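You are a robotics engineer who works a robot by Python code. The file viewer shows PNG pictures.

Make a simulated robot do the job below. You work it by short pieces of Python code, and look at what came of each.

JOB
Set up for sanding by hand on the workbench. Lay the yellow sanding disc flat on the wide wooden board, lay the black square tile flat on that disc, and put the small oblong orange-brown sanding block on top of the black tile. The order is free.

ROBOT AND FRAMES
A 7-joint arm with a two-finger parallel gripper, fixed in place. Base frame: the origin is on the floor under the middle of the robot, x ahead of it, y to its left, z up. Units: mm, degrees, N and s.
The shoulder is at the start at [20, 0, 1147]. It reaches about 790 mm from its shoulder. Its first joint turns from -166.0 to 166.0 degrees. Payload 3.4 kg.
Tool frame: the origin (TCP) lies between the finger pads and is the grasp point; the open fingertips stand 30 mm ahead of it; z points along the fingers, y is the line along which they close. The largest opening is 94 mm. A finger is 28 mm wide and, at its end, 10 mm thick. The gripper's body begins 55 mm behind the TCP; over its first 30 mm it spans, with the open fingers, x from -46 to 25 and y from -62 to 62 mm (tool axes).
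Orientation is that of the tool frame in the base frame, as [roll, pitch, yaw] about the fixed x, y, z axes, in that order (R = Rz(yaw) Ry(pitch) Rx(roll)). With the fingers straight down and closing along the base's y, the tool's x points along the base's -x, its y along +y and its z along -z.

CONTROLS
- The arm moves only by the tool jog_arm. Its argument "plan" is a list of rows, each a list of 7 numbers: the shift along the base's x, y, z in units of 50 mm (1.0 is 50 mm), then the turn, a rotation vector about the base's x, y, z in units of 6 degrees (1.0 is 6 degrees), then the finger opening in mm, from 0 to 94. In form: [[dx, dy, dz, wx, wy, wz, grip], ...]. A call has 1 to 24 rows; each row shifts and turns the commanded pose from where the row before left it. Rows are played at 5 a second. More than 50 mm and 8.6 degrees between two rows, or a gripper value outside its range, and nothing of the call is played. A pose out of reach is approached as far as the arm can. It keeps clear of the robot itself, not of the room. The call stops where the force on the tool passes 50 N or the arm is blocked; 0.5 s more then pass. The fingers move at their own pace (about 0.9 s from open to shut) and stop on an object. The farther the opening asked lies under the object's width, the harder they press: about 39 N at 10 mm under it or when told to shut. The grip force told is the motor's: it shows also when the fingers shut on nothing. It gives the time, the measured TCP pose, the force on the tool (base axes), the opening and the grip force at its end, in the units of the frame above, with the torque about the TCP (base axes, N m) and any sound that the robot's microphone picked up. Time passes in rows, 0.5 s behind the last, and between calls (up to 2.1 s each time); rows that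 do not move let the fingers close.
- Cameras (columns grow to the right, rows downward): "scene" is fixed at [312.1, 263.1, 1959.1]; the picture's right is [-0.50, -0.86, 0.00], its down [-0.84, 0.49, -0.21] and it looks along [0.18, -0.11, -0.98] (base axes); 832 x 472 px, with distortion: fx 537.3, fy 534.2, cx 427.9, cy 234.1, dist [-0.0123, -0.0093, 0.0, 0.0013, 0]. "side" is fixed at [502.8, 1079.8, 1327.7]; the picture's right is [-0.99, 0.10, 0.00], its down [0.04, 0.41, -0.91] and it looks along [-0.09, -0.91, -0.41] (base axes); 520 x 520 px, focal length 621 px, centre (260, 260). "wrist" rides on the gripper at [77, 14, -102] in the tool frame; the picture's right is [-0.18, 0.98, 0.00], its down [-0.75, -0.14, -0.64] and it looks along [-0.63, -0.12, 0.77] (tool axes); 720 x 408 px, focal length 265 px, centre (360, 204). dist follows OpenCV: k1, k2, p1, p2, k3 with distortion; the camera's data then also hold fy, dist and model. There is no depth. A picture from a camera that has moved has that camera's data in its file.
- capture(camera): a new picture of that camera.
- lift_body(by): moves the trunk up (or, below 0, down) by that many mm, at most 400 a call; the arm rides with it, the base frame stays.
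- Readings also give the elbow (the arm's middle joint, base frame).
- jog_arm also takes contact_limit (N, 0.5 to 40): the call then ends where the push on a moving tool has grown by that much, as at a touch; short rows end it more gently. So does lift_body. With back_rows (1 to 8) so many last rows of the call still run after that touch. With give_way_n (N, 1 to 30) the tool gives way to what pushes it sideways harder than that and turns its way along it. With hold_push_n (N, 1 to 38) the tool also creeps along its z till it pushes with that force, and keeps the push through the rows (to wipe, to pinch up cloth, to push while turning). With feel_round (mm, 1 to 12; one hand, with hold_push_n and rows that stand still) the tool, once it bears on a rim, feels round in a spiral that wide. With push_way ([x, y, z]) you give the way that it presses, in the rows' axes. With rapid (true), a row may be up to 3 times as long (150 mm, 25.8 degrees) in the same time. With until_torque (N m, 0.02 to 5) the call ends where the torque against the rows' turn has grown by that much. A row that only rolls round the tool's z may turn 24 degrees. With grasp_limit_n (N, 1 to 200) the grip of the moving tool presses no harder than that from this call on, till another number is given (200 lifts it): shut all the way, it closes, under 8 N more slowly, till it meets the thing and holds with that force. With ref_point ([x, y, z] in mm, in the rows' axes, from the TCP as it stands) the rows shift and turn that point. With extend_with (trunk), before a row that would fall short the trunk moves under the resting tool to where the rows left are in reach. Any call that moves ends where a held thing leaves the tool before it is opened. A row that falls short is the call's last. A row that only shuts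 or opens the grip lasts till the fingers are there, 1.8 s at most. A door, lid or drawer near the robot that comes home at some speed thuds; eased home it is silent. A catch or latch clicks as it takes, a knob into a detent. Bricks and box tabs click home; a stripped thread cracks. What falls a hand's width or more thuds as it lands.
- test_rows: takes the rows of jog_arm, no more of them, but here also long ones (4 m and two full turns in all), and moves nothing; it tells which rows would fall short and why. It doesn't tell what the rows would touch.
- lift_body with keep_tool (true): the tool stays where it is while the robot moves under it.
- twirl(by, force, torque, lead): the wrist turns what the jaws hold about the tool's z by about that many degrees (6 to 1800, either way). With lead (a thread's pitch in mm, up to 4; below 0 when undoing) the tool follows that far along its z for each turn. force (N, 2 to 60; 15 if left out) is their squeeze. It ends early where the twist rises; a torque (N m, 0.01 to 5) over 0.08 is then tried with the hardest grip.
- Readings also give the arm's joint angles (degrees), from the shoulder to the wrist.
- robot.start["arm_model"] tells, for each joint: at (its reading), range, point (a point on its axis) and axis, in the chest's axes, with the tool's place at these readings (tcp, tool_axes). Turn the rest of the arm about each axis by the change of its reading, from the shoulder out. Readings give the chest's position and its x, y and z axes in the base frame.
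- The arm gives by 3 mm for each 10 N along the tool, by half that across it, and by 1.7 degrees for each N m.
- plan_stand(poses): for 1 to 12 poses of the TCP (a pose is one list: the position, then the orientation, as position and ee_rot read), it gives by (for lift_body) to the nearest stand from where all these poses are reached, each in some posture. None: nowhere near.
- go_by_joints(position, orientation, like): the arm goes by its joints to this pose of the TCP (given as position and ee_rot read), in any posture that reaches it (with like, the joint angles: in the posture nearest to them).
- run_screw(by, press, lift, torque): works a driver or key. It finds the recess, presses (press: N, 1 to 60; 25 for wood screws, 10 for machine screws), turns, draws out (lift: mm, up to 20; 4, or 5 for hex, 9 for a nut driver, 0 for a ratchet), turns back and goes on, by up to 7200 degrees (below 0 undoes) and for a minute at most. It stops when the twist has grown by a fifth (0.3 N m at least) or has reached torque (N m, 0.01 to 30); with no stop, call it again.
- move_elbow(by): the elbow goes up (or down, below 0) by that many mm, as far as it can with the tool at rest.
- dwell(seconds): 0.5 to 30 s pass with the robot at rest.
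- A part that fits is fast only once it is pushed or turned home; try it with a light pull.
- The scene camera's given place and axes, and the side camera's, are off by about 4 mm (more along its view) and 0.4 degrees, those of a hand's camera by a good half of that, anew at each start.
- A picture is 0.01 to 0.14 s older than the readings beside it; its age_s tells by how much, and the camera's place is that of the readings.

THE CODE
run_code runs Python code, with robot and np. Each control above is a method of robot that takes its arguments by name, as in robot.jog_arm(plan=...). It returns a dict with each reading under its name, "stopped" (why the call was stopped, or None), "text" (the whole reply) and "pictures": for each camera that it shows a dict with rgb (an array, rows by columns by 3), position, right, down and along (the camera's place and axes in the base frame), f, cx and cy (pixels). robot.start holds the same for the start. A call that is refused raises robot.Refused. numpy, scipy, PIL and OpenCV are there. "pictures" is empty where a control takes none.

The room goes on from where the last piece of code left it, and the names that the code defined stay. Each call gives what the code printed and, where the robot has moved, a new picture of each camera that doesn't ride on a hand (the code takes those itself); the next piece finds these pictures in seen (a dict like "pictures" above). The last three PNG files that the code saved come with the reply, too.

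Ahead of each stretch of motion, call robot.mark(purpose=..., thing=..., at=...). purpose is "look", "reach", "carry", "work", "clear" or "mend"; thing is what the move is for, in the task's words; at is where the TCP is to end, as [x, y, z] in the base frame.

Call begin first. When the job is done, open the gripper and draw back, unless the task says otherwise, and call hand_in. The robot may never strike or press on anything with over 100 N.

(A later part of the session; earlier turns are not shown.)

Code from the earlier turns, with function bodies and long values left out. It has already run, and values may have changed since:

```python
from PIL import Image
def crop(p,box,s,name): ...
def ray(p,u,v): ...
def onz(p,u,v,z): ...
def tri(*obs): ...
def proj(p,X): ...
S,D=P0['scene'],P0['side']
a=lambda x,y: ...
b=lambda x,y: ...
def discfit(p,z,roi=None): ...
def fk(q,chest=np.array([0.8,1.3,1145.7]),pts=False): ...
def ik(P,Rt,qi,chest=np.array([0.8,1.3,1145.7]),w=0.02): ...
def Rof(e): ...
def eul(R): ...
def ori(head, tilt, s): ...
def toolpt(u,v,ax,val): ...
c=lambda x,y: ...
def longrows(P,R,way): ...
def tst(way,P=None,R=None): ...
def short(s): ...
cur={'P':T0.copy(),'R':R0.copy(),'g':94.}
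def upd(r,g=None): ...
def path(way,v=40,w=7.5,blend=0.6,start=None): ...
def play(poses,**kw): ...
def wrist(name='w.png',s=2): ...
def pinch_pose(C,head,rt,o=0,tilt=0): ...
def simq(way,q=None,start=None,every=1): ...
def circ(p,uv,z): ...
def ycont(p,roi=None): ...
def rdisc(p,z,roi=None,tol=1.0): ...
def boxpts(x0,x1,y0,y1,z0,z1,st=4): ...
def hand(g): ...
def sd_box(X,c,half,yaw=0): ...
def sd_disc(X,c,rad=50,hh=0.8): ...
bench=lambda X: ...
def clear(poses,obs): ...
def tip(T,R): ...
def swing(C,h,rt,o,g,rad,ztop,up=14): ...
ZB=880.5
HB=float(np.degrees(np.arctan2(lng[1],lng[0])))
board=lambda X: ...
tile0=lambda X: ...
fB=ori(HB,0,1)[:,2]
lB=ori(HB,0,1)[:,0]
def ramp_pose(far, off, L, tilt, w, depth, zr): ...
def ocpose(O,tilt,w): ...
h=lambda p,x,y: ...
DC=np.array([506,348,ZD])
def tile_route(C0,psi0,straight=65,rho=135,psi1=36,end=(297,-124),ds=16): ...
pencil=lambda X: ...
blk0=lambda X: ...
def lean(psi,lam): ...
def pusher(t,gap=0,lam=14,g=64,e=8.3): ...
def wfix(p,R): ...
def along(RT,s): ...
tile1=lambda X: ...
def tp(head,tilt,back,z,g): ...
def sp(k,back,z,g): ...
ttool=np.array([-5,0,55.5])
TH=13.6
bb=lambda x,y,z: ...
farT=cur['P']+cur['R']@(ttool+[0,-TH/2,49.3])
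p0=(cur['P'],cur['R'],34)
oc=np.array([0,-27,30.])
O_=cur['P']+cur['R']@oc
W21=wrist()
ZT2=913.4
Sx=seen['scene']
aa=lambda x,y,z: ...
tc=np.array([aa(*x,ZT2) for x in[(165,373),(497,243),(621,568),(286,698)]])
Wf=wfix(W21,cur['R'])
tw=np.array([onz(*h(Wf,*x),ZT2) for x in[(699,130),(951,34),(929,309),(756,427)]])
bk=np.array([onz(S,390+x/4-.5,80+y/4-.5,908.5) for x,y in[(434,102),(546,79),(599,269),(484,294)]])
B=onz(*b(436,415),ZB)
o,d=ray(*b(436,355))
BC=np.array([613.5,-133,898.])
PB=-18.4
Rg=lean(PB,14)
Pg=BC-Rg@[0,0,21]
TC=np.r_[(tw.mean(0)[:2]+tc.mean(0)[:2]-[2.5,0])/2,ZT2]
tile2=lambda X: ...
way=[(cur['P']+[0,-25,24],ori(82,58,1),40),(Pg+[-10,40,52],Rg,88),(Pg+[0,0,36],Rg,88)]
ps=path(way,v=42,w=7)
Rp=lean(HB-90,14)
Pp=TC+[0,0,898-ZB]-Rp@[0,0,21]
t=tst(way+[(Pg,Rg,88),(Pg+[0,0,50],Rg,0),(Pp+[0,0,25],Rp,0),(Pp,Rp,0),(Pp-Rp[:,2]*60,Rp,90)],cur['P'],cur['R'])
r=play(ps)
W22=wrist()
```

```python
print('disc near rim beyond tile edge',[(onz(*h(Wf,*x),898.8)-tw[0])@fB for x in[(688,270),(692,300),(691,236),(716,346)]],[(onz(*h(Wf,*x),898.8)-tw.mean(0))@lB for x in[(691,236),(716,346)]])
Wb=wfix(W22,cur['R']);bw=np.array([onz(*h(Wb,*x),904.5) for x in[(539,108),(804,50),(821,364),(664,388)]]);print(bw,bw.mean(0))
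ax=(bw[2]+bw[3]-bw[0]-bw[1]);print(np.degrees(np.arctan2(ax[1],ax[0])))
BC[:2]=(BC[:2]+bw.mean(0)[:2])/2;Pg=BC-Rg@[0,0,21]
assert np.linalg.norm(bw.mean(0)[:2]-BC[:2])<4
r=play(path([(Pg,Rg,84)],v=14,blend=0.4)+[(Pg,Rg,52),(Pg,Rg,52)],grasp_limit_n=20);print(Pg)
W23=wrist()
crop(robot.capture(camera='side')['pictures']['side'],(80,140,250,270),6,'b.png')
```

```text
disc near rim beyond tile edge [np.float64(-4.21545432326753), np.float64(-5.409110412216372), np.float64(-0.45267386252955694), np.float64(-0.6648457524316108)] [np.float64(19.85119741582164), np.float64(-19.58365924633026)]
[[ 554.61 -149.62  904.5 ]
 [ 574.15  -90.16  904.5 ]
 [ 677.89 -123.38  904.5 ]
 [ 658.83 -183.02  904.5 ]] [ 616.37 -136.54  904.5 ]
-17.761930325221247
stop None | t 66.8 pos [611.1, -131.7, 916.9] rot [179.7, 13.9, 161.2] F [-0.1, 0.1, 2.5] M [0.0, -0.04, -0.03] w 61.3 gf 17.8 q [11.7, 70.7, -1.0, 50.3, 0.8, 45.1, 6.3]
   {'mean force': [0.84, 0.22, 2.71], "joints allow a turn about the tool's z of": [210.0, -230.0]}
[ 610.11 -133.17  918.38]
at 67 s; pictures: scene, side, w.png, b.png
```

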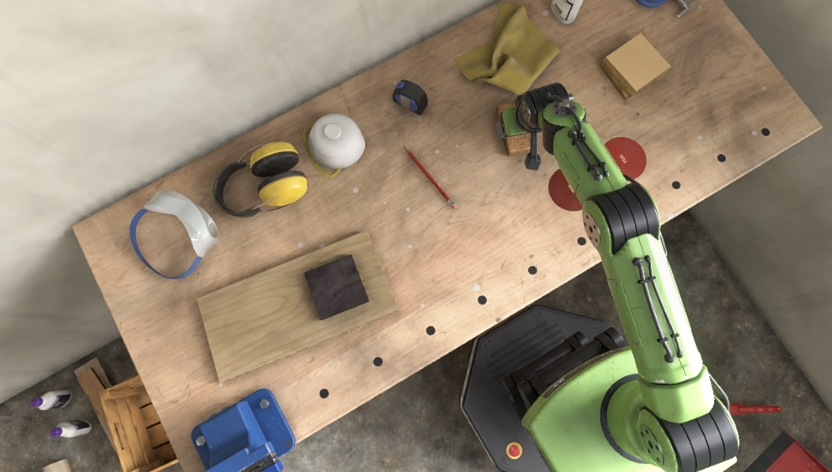

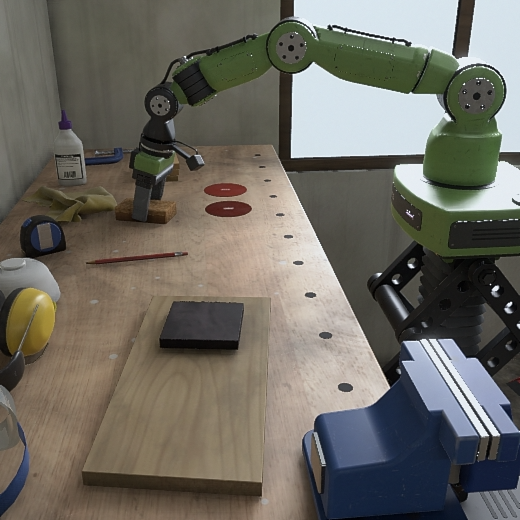

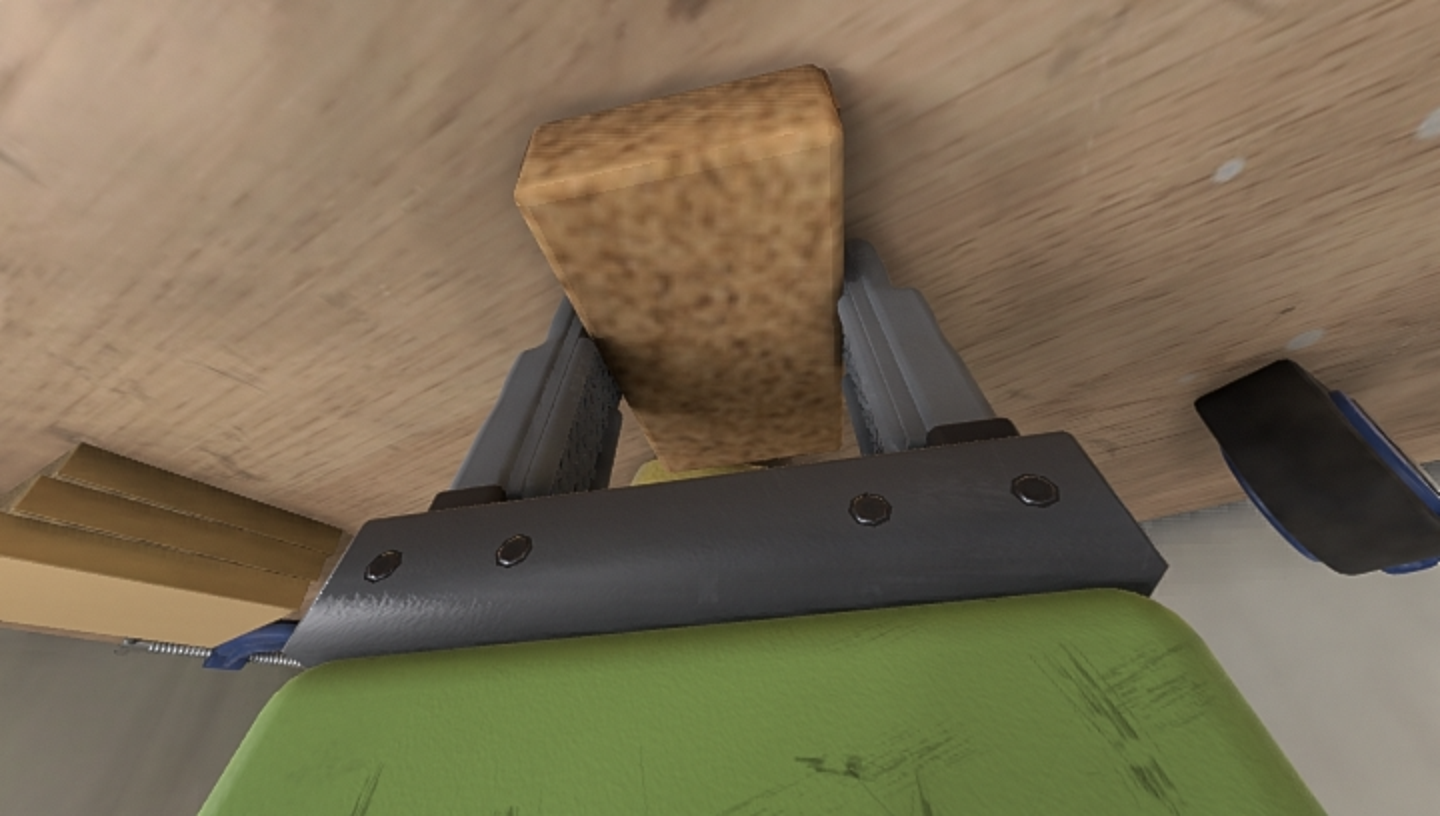

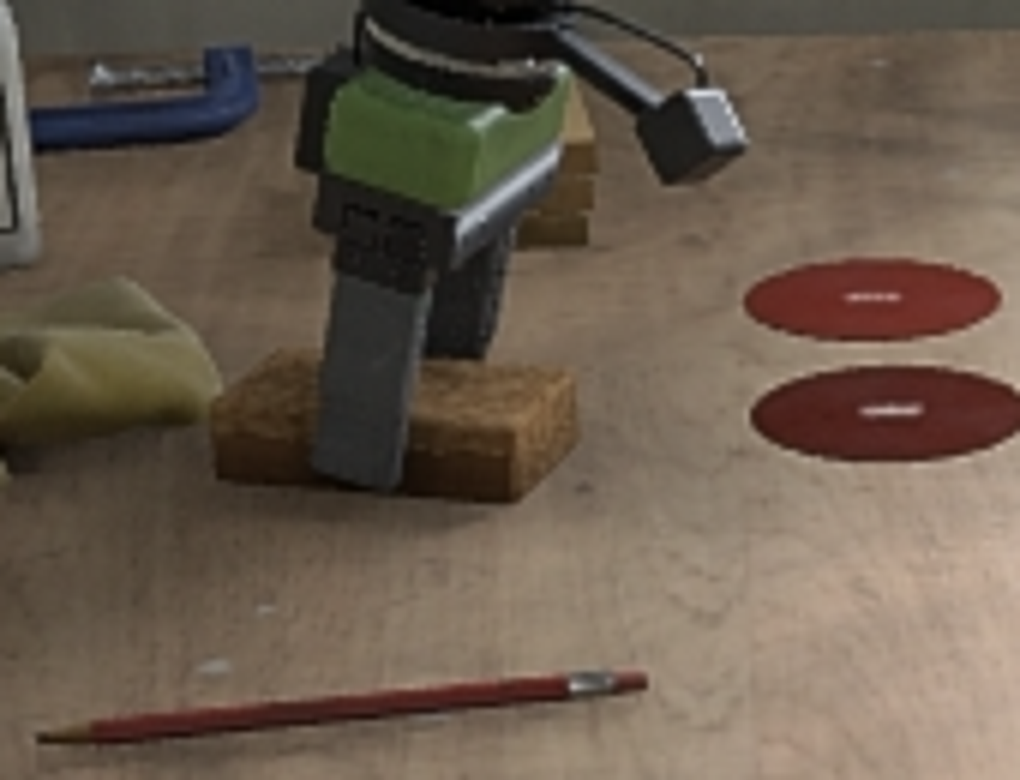

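```python
btool=cur['R'].T@(np.array([616.5,-133.6,ZB])-cur['P']);btool[1]=0;print(btool)
Rp=lean(HB-90-0.3,14);Pp=np.array([506,357.5,ZT2])-Rp@btool
P=cur['P']
way=[(P+[-4,1,32],cur['R'],52),(P+[-18,60,66],lean(-16,14),52),(Pp+[6,-30,34],Rp,52),(Pp+[0,0,9],Rp,52)]
ps=path(way,v=42,w=7);print(len(ps),[int((p+R_@btool)[2]) for p,R_,g in ps])
t=tst(ps,cur['P'],cur['R']);print(t);assert t.startswith('every')
robot.mark(purpose='carry',thing='orange-brown sanding block',at=[float(x) for x in Pp])
r=play(ps);print(ps[-1][0],'bottom',cur['P']+cur['R']@btool)
W24=wrist()
crop(robot.capture(camera='side')['pictures']['side'],(130,220,300,370),6,'b.png')
```

```text
[ 3.19  0.   36.71]
16 [885, 908, 931, 944, 946, 946, 946, 946, 946, 947, 947, 947, 947, 939, 925, 922]
every row is in reach
stop None | t 71.0 pos [500.0, 356.9, 958.1] rot [179.9, 14.0, 171.6] F [-0.5, 0.6, 0.1] M [0.0, -0.02, 0.04] w 61.3 gf 17.8 q [-42.5, 70.1, 1.7, 42.3, 23.1, 56.3, 30.7]
   {"joints allow a turn about the tool's z of": [160.0, -260.0]}
[500.28 358.36 958.79] bottom [505.73 356.12 921.71]
at 71 s; pictures: scene, side, w.png, b.png
```

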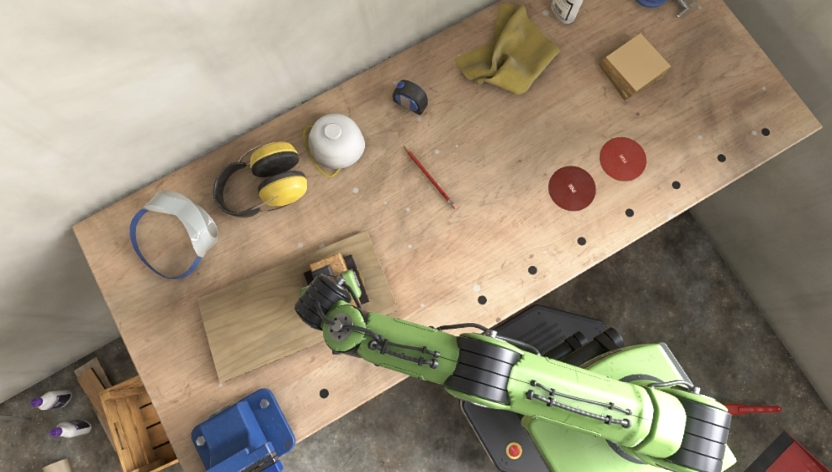

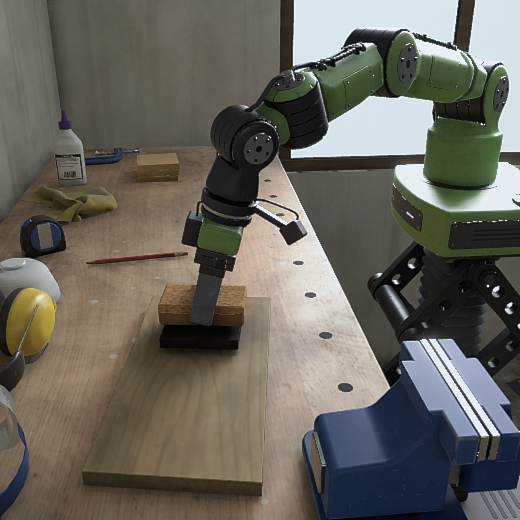

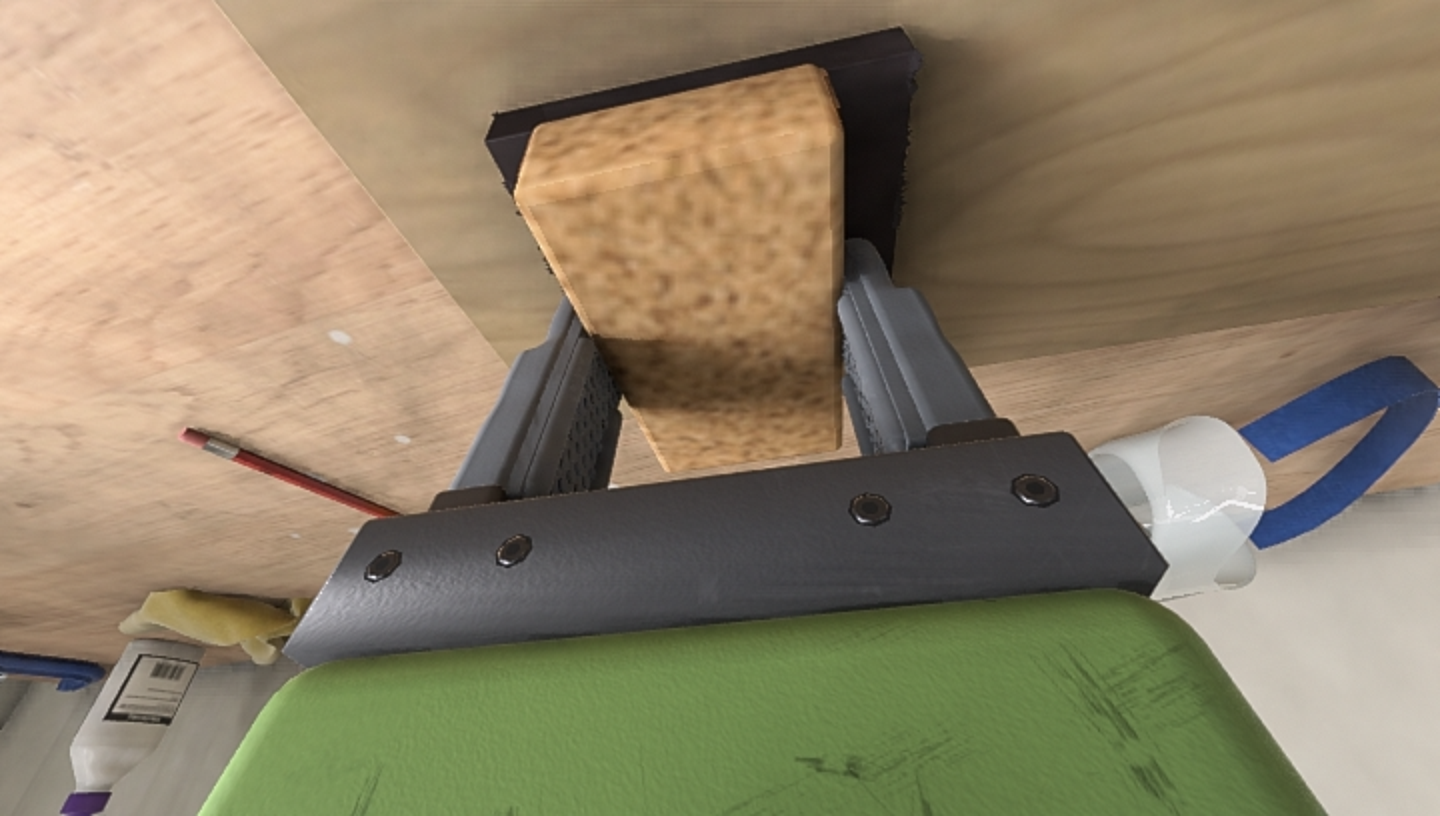

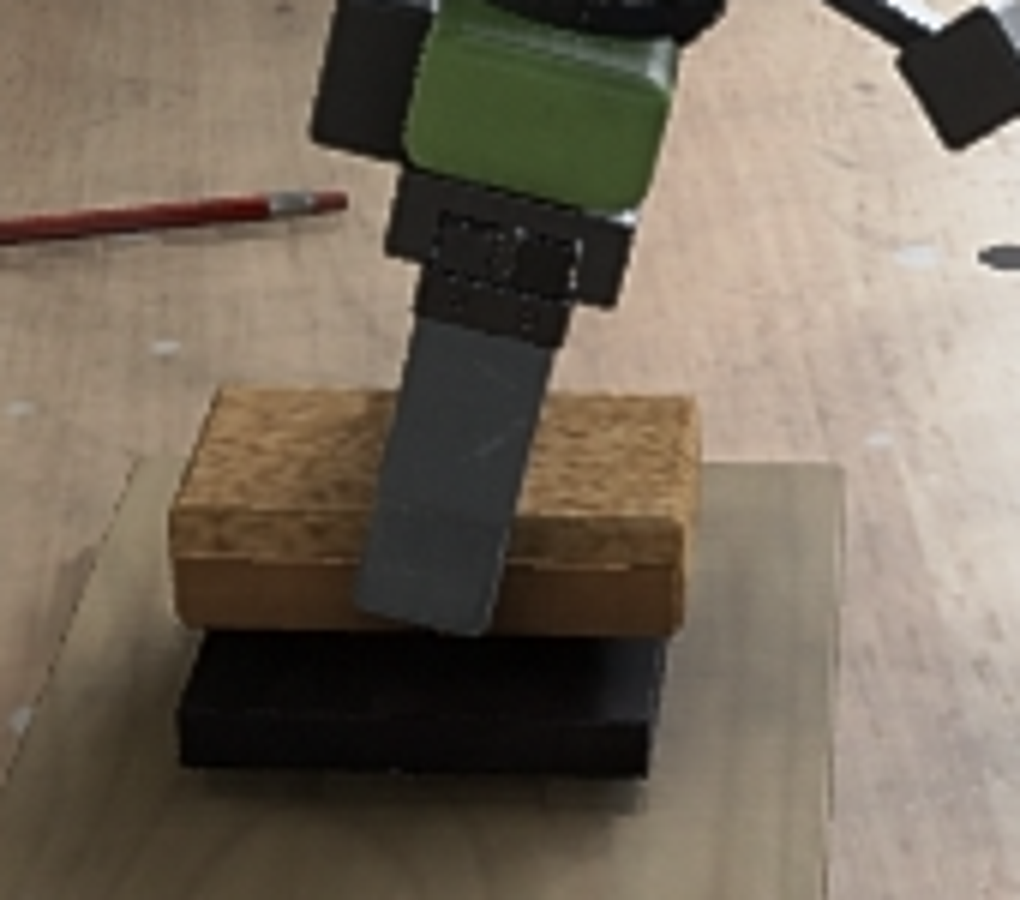

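```python
r=play([(cur['P']+[0,0,-z],cur['R'],52) for z in (3.5,6.5,8,9.3,10.6,12,13.3,14.6)],contact_limit=2)
print('bottom',cur['P']+cur['R']@btool)
crop(robot.capture(camera='side')['pictures']['side'],(130,220,300,370),6,'b.png')
```

```text
stop stopped in row 6: the force on the tool changed by as much as was asked; the commanded pose now lies on the row's line, as far along as the tool got | t 72.7 pos [499.2, 358.8, 950.3] rot [179.9, 13.9, 171.6] F [-0.4, 0.6, 0.4] M [0.02, 0.0, 0.02] w 61.3 gf 17.7 q [-42.6, 71.1, 1.8, 41.6, 22.9, 56.0, 31.1]
   {"joints allow a turn about the tool's z of": [160.0, -260.0], 'stopped in row 6': "the force on the tool changed by as much as was asked; the commanded pose now lies on the row's line, as far along as the tool got"}
bottom [504.87 358.03 913.9 ]
at 73 s; pictures: scene, side, b.png
```

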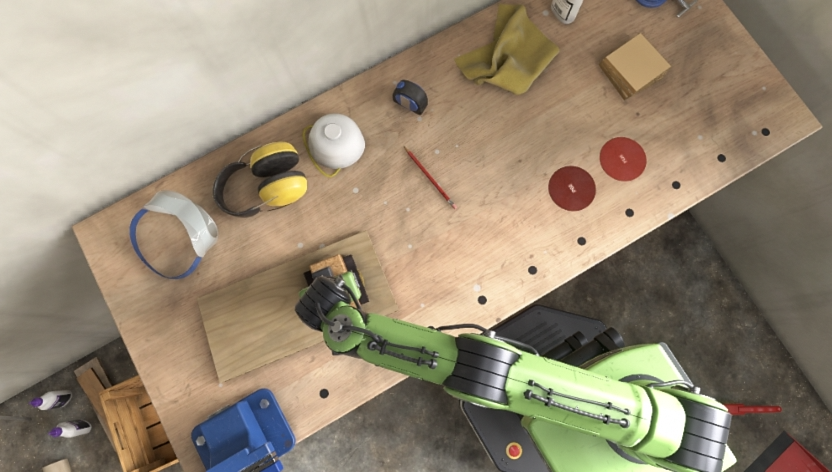

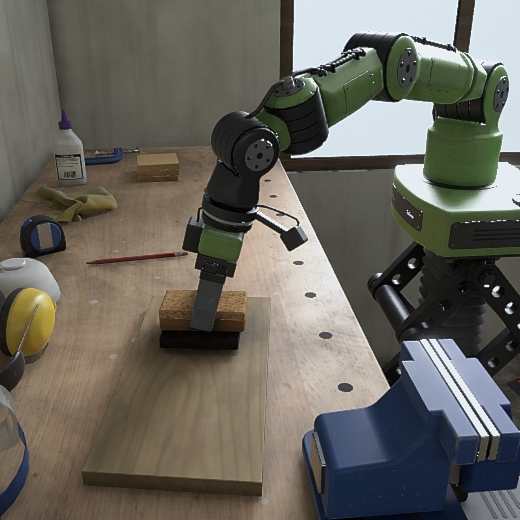

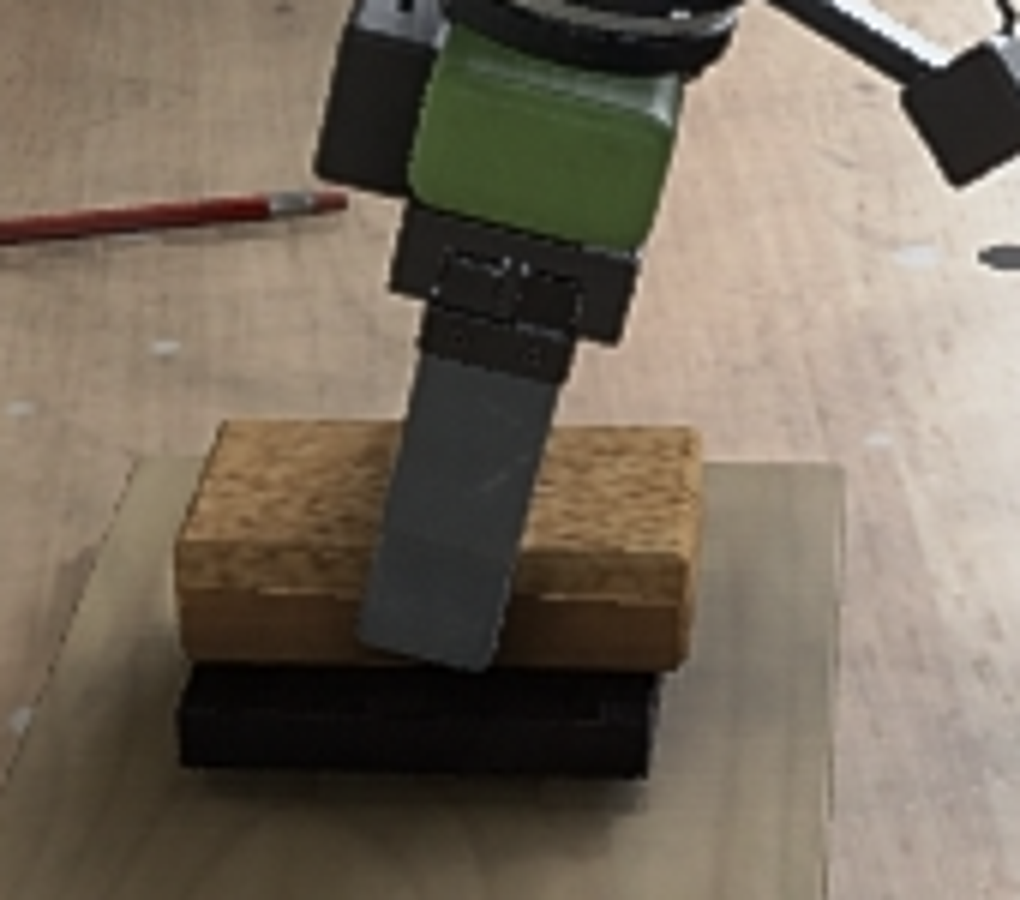

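```python
P,R=cur['P'],cur['R'];p0=(P,R,88)
end=np.array([405,265,1090.])
ps=[p0]+path([(P-R[:,2]*55,R,88),(end,R,88)],v=36,start=p0)
t=tst(ps,P,R);assert t.startswith('every'),t
robot.mark(purpose='clear',thing='orange-brown sanding block',at=[float(x) for x in end])
r=play(ps)
W25=wrist()
crop(robot.capture(camera='side')['pictures']['side'],(130,250,300,380),7,'b.png')
Sx=robot.capture(camera='scene')['pictures']['scene']
Image.fromarray(np.r_[S['rgb'],Sx['rgb']]).resize((1248,1416),Image.BICUBIC).save('a.png')
```

```text
stop None | t 75.4 pos [405.7, 266.1, 1089.7] rot [-179.8, 14.2, 171.8] F [0.3, 0.2, 0.5] M [0.0, -0.02, -0.01] w 88.4 gf 0.0 q [-35.3, 32.3, 12.0, 91.3, 25.9, 45.1, 32.9]
   {"joints allow a turn about the tool's z of": [160.0, -250.0]}
at 75 s; pictures: scene, side, w.png, b.png, a.png
```

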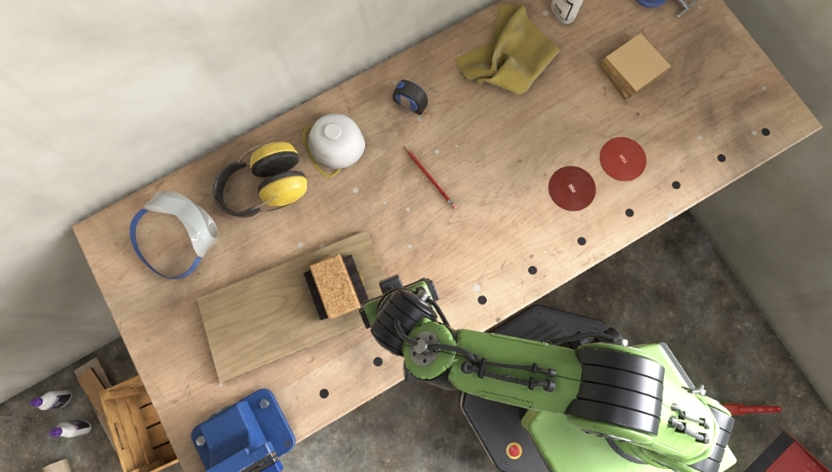

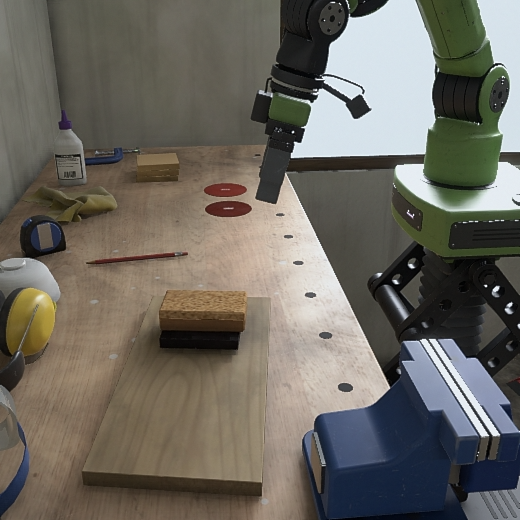

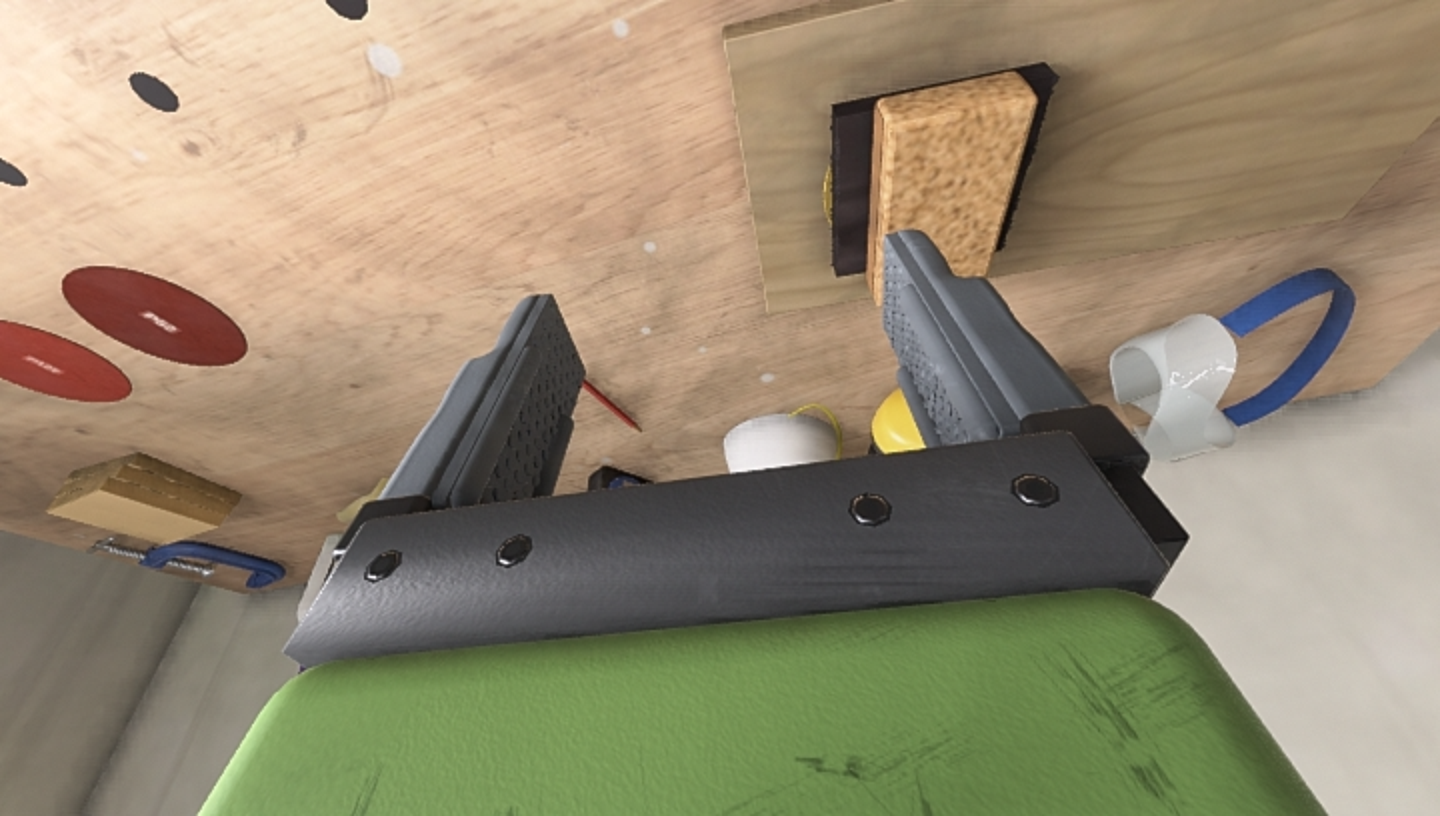

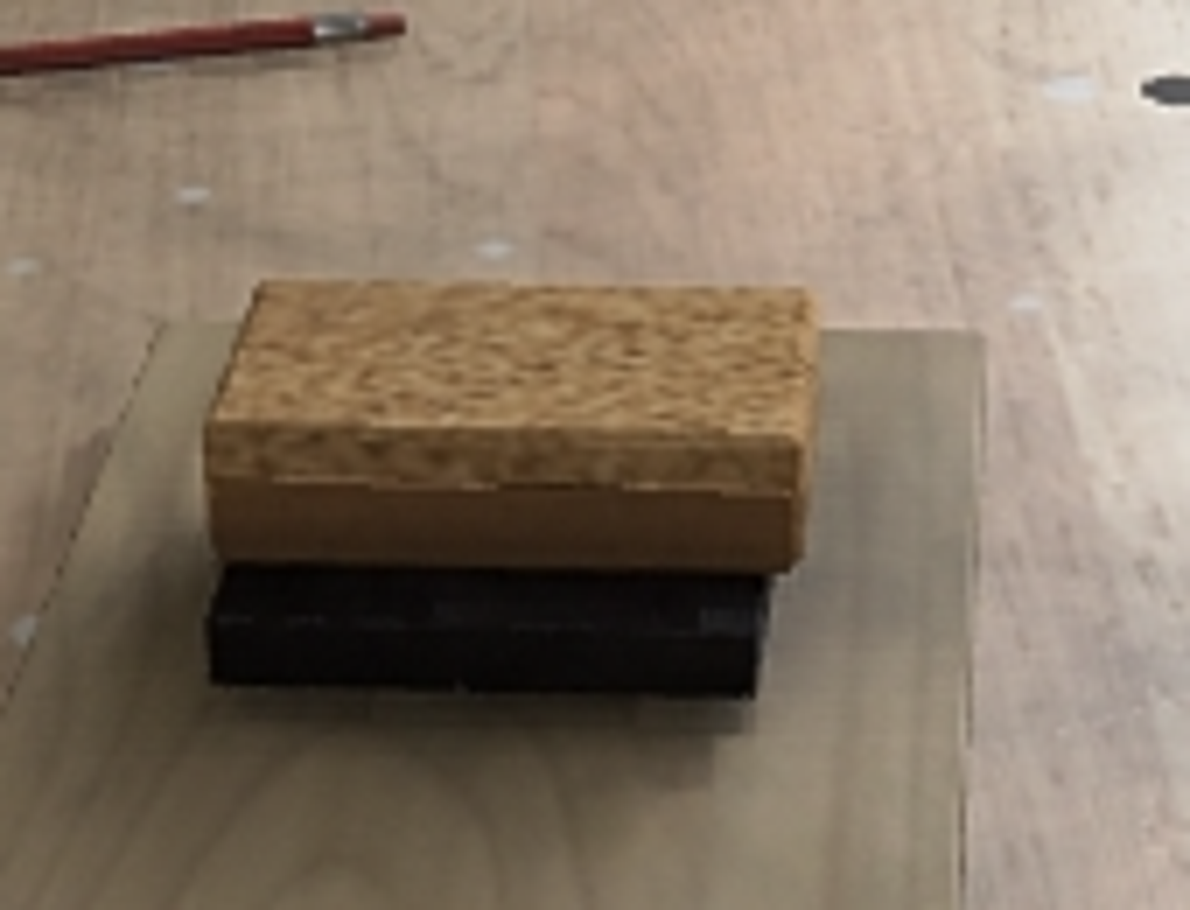

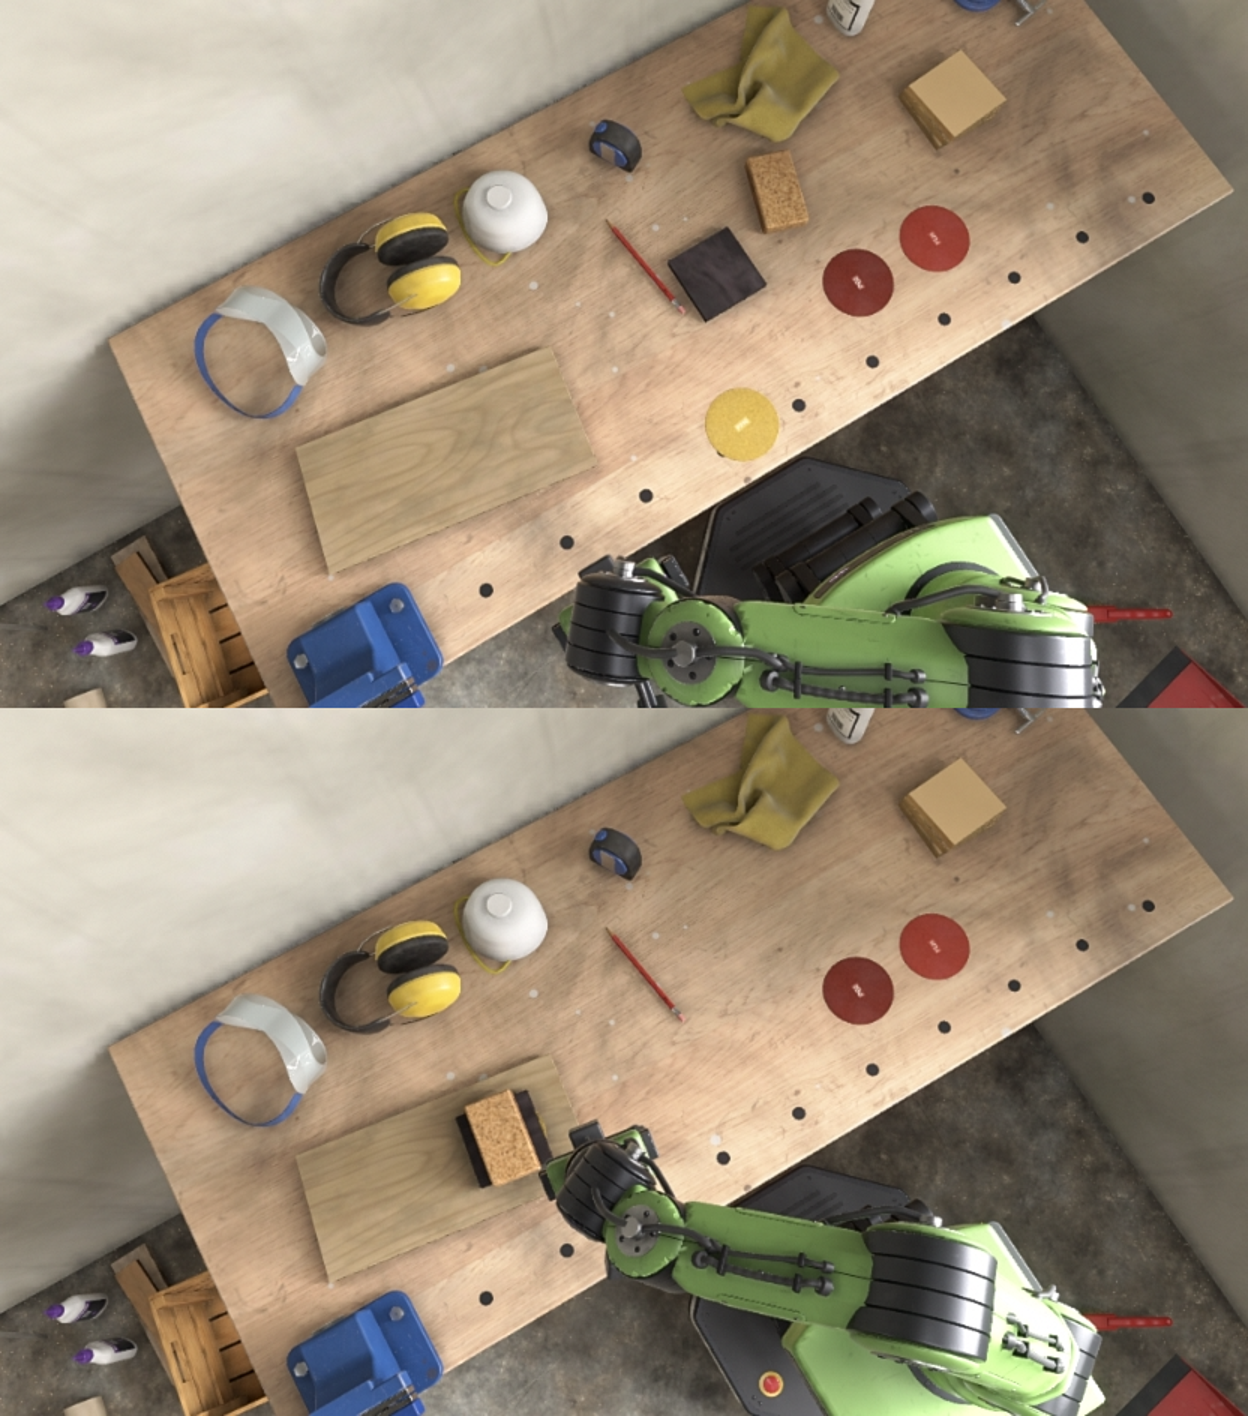

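Request:
hand_in()

```text
Handed in.
```

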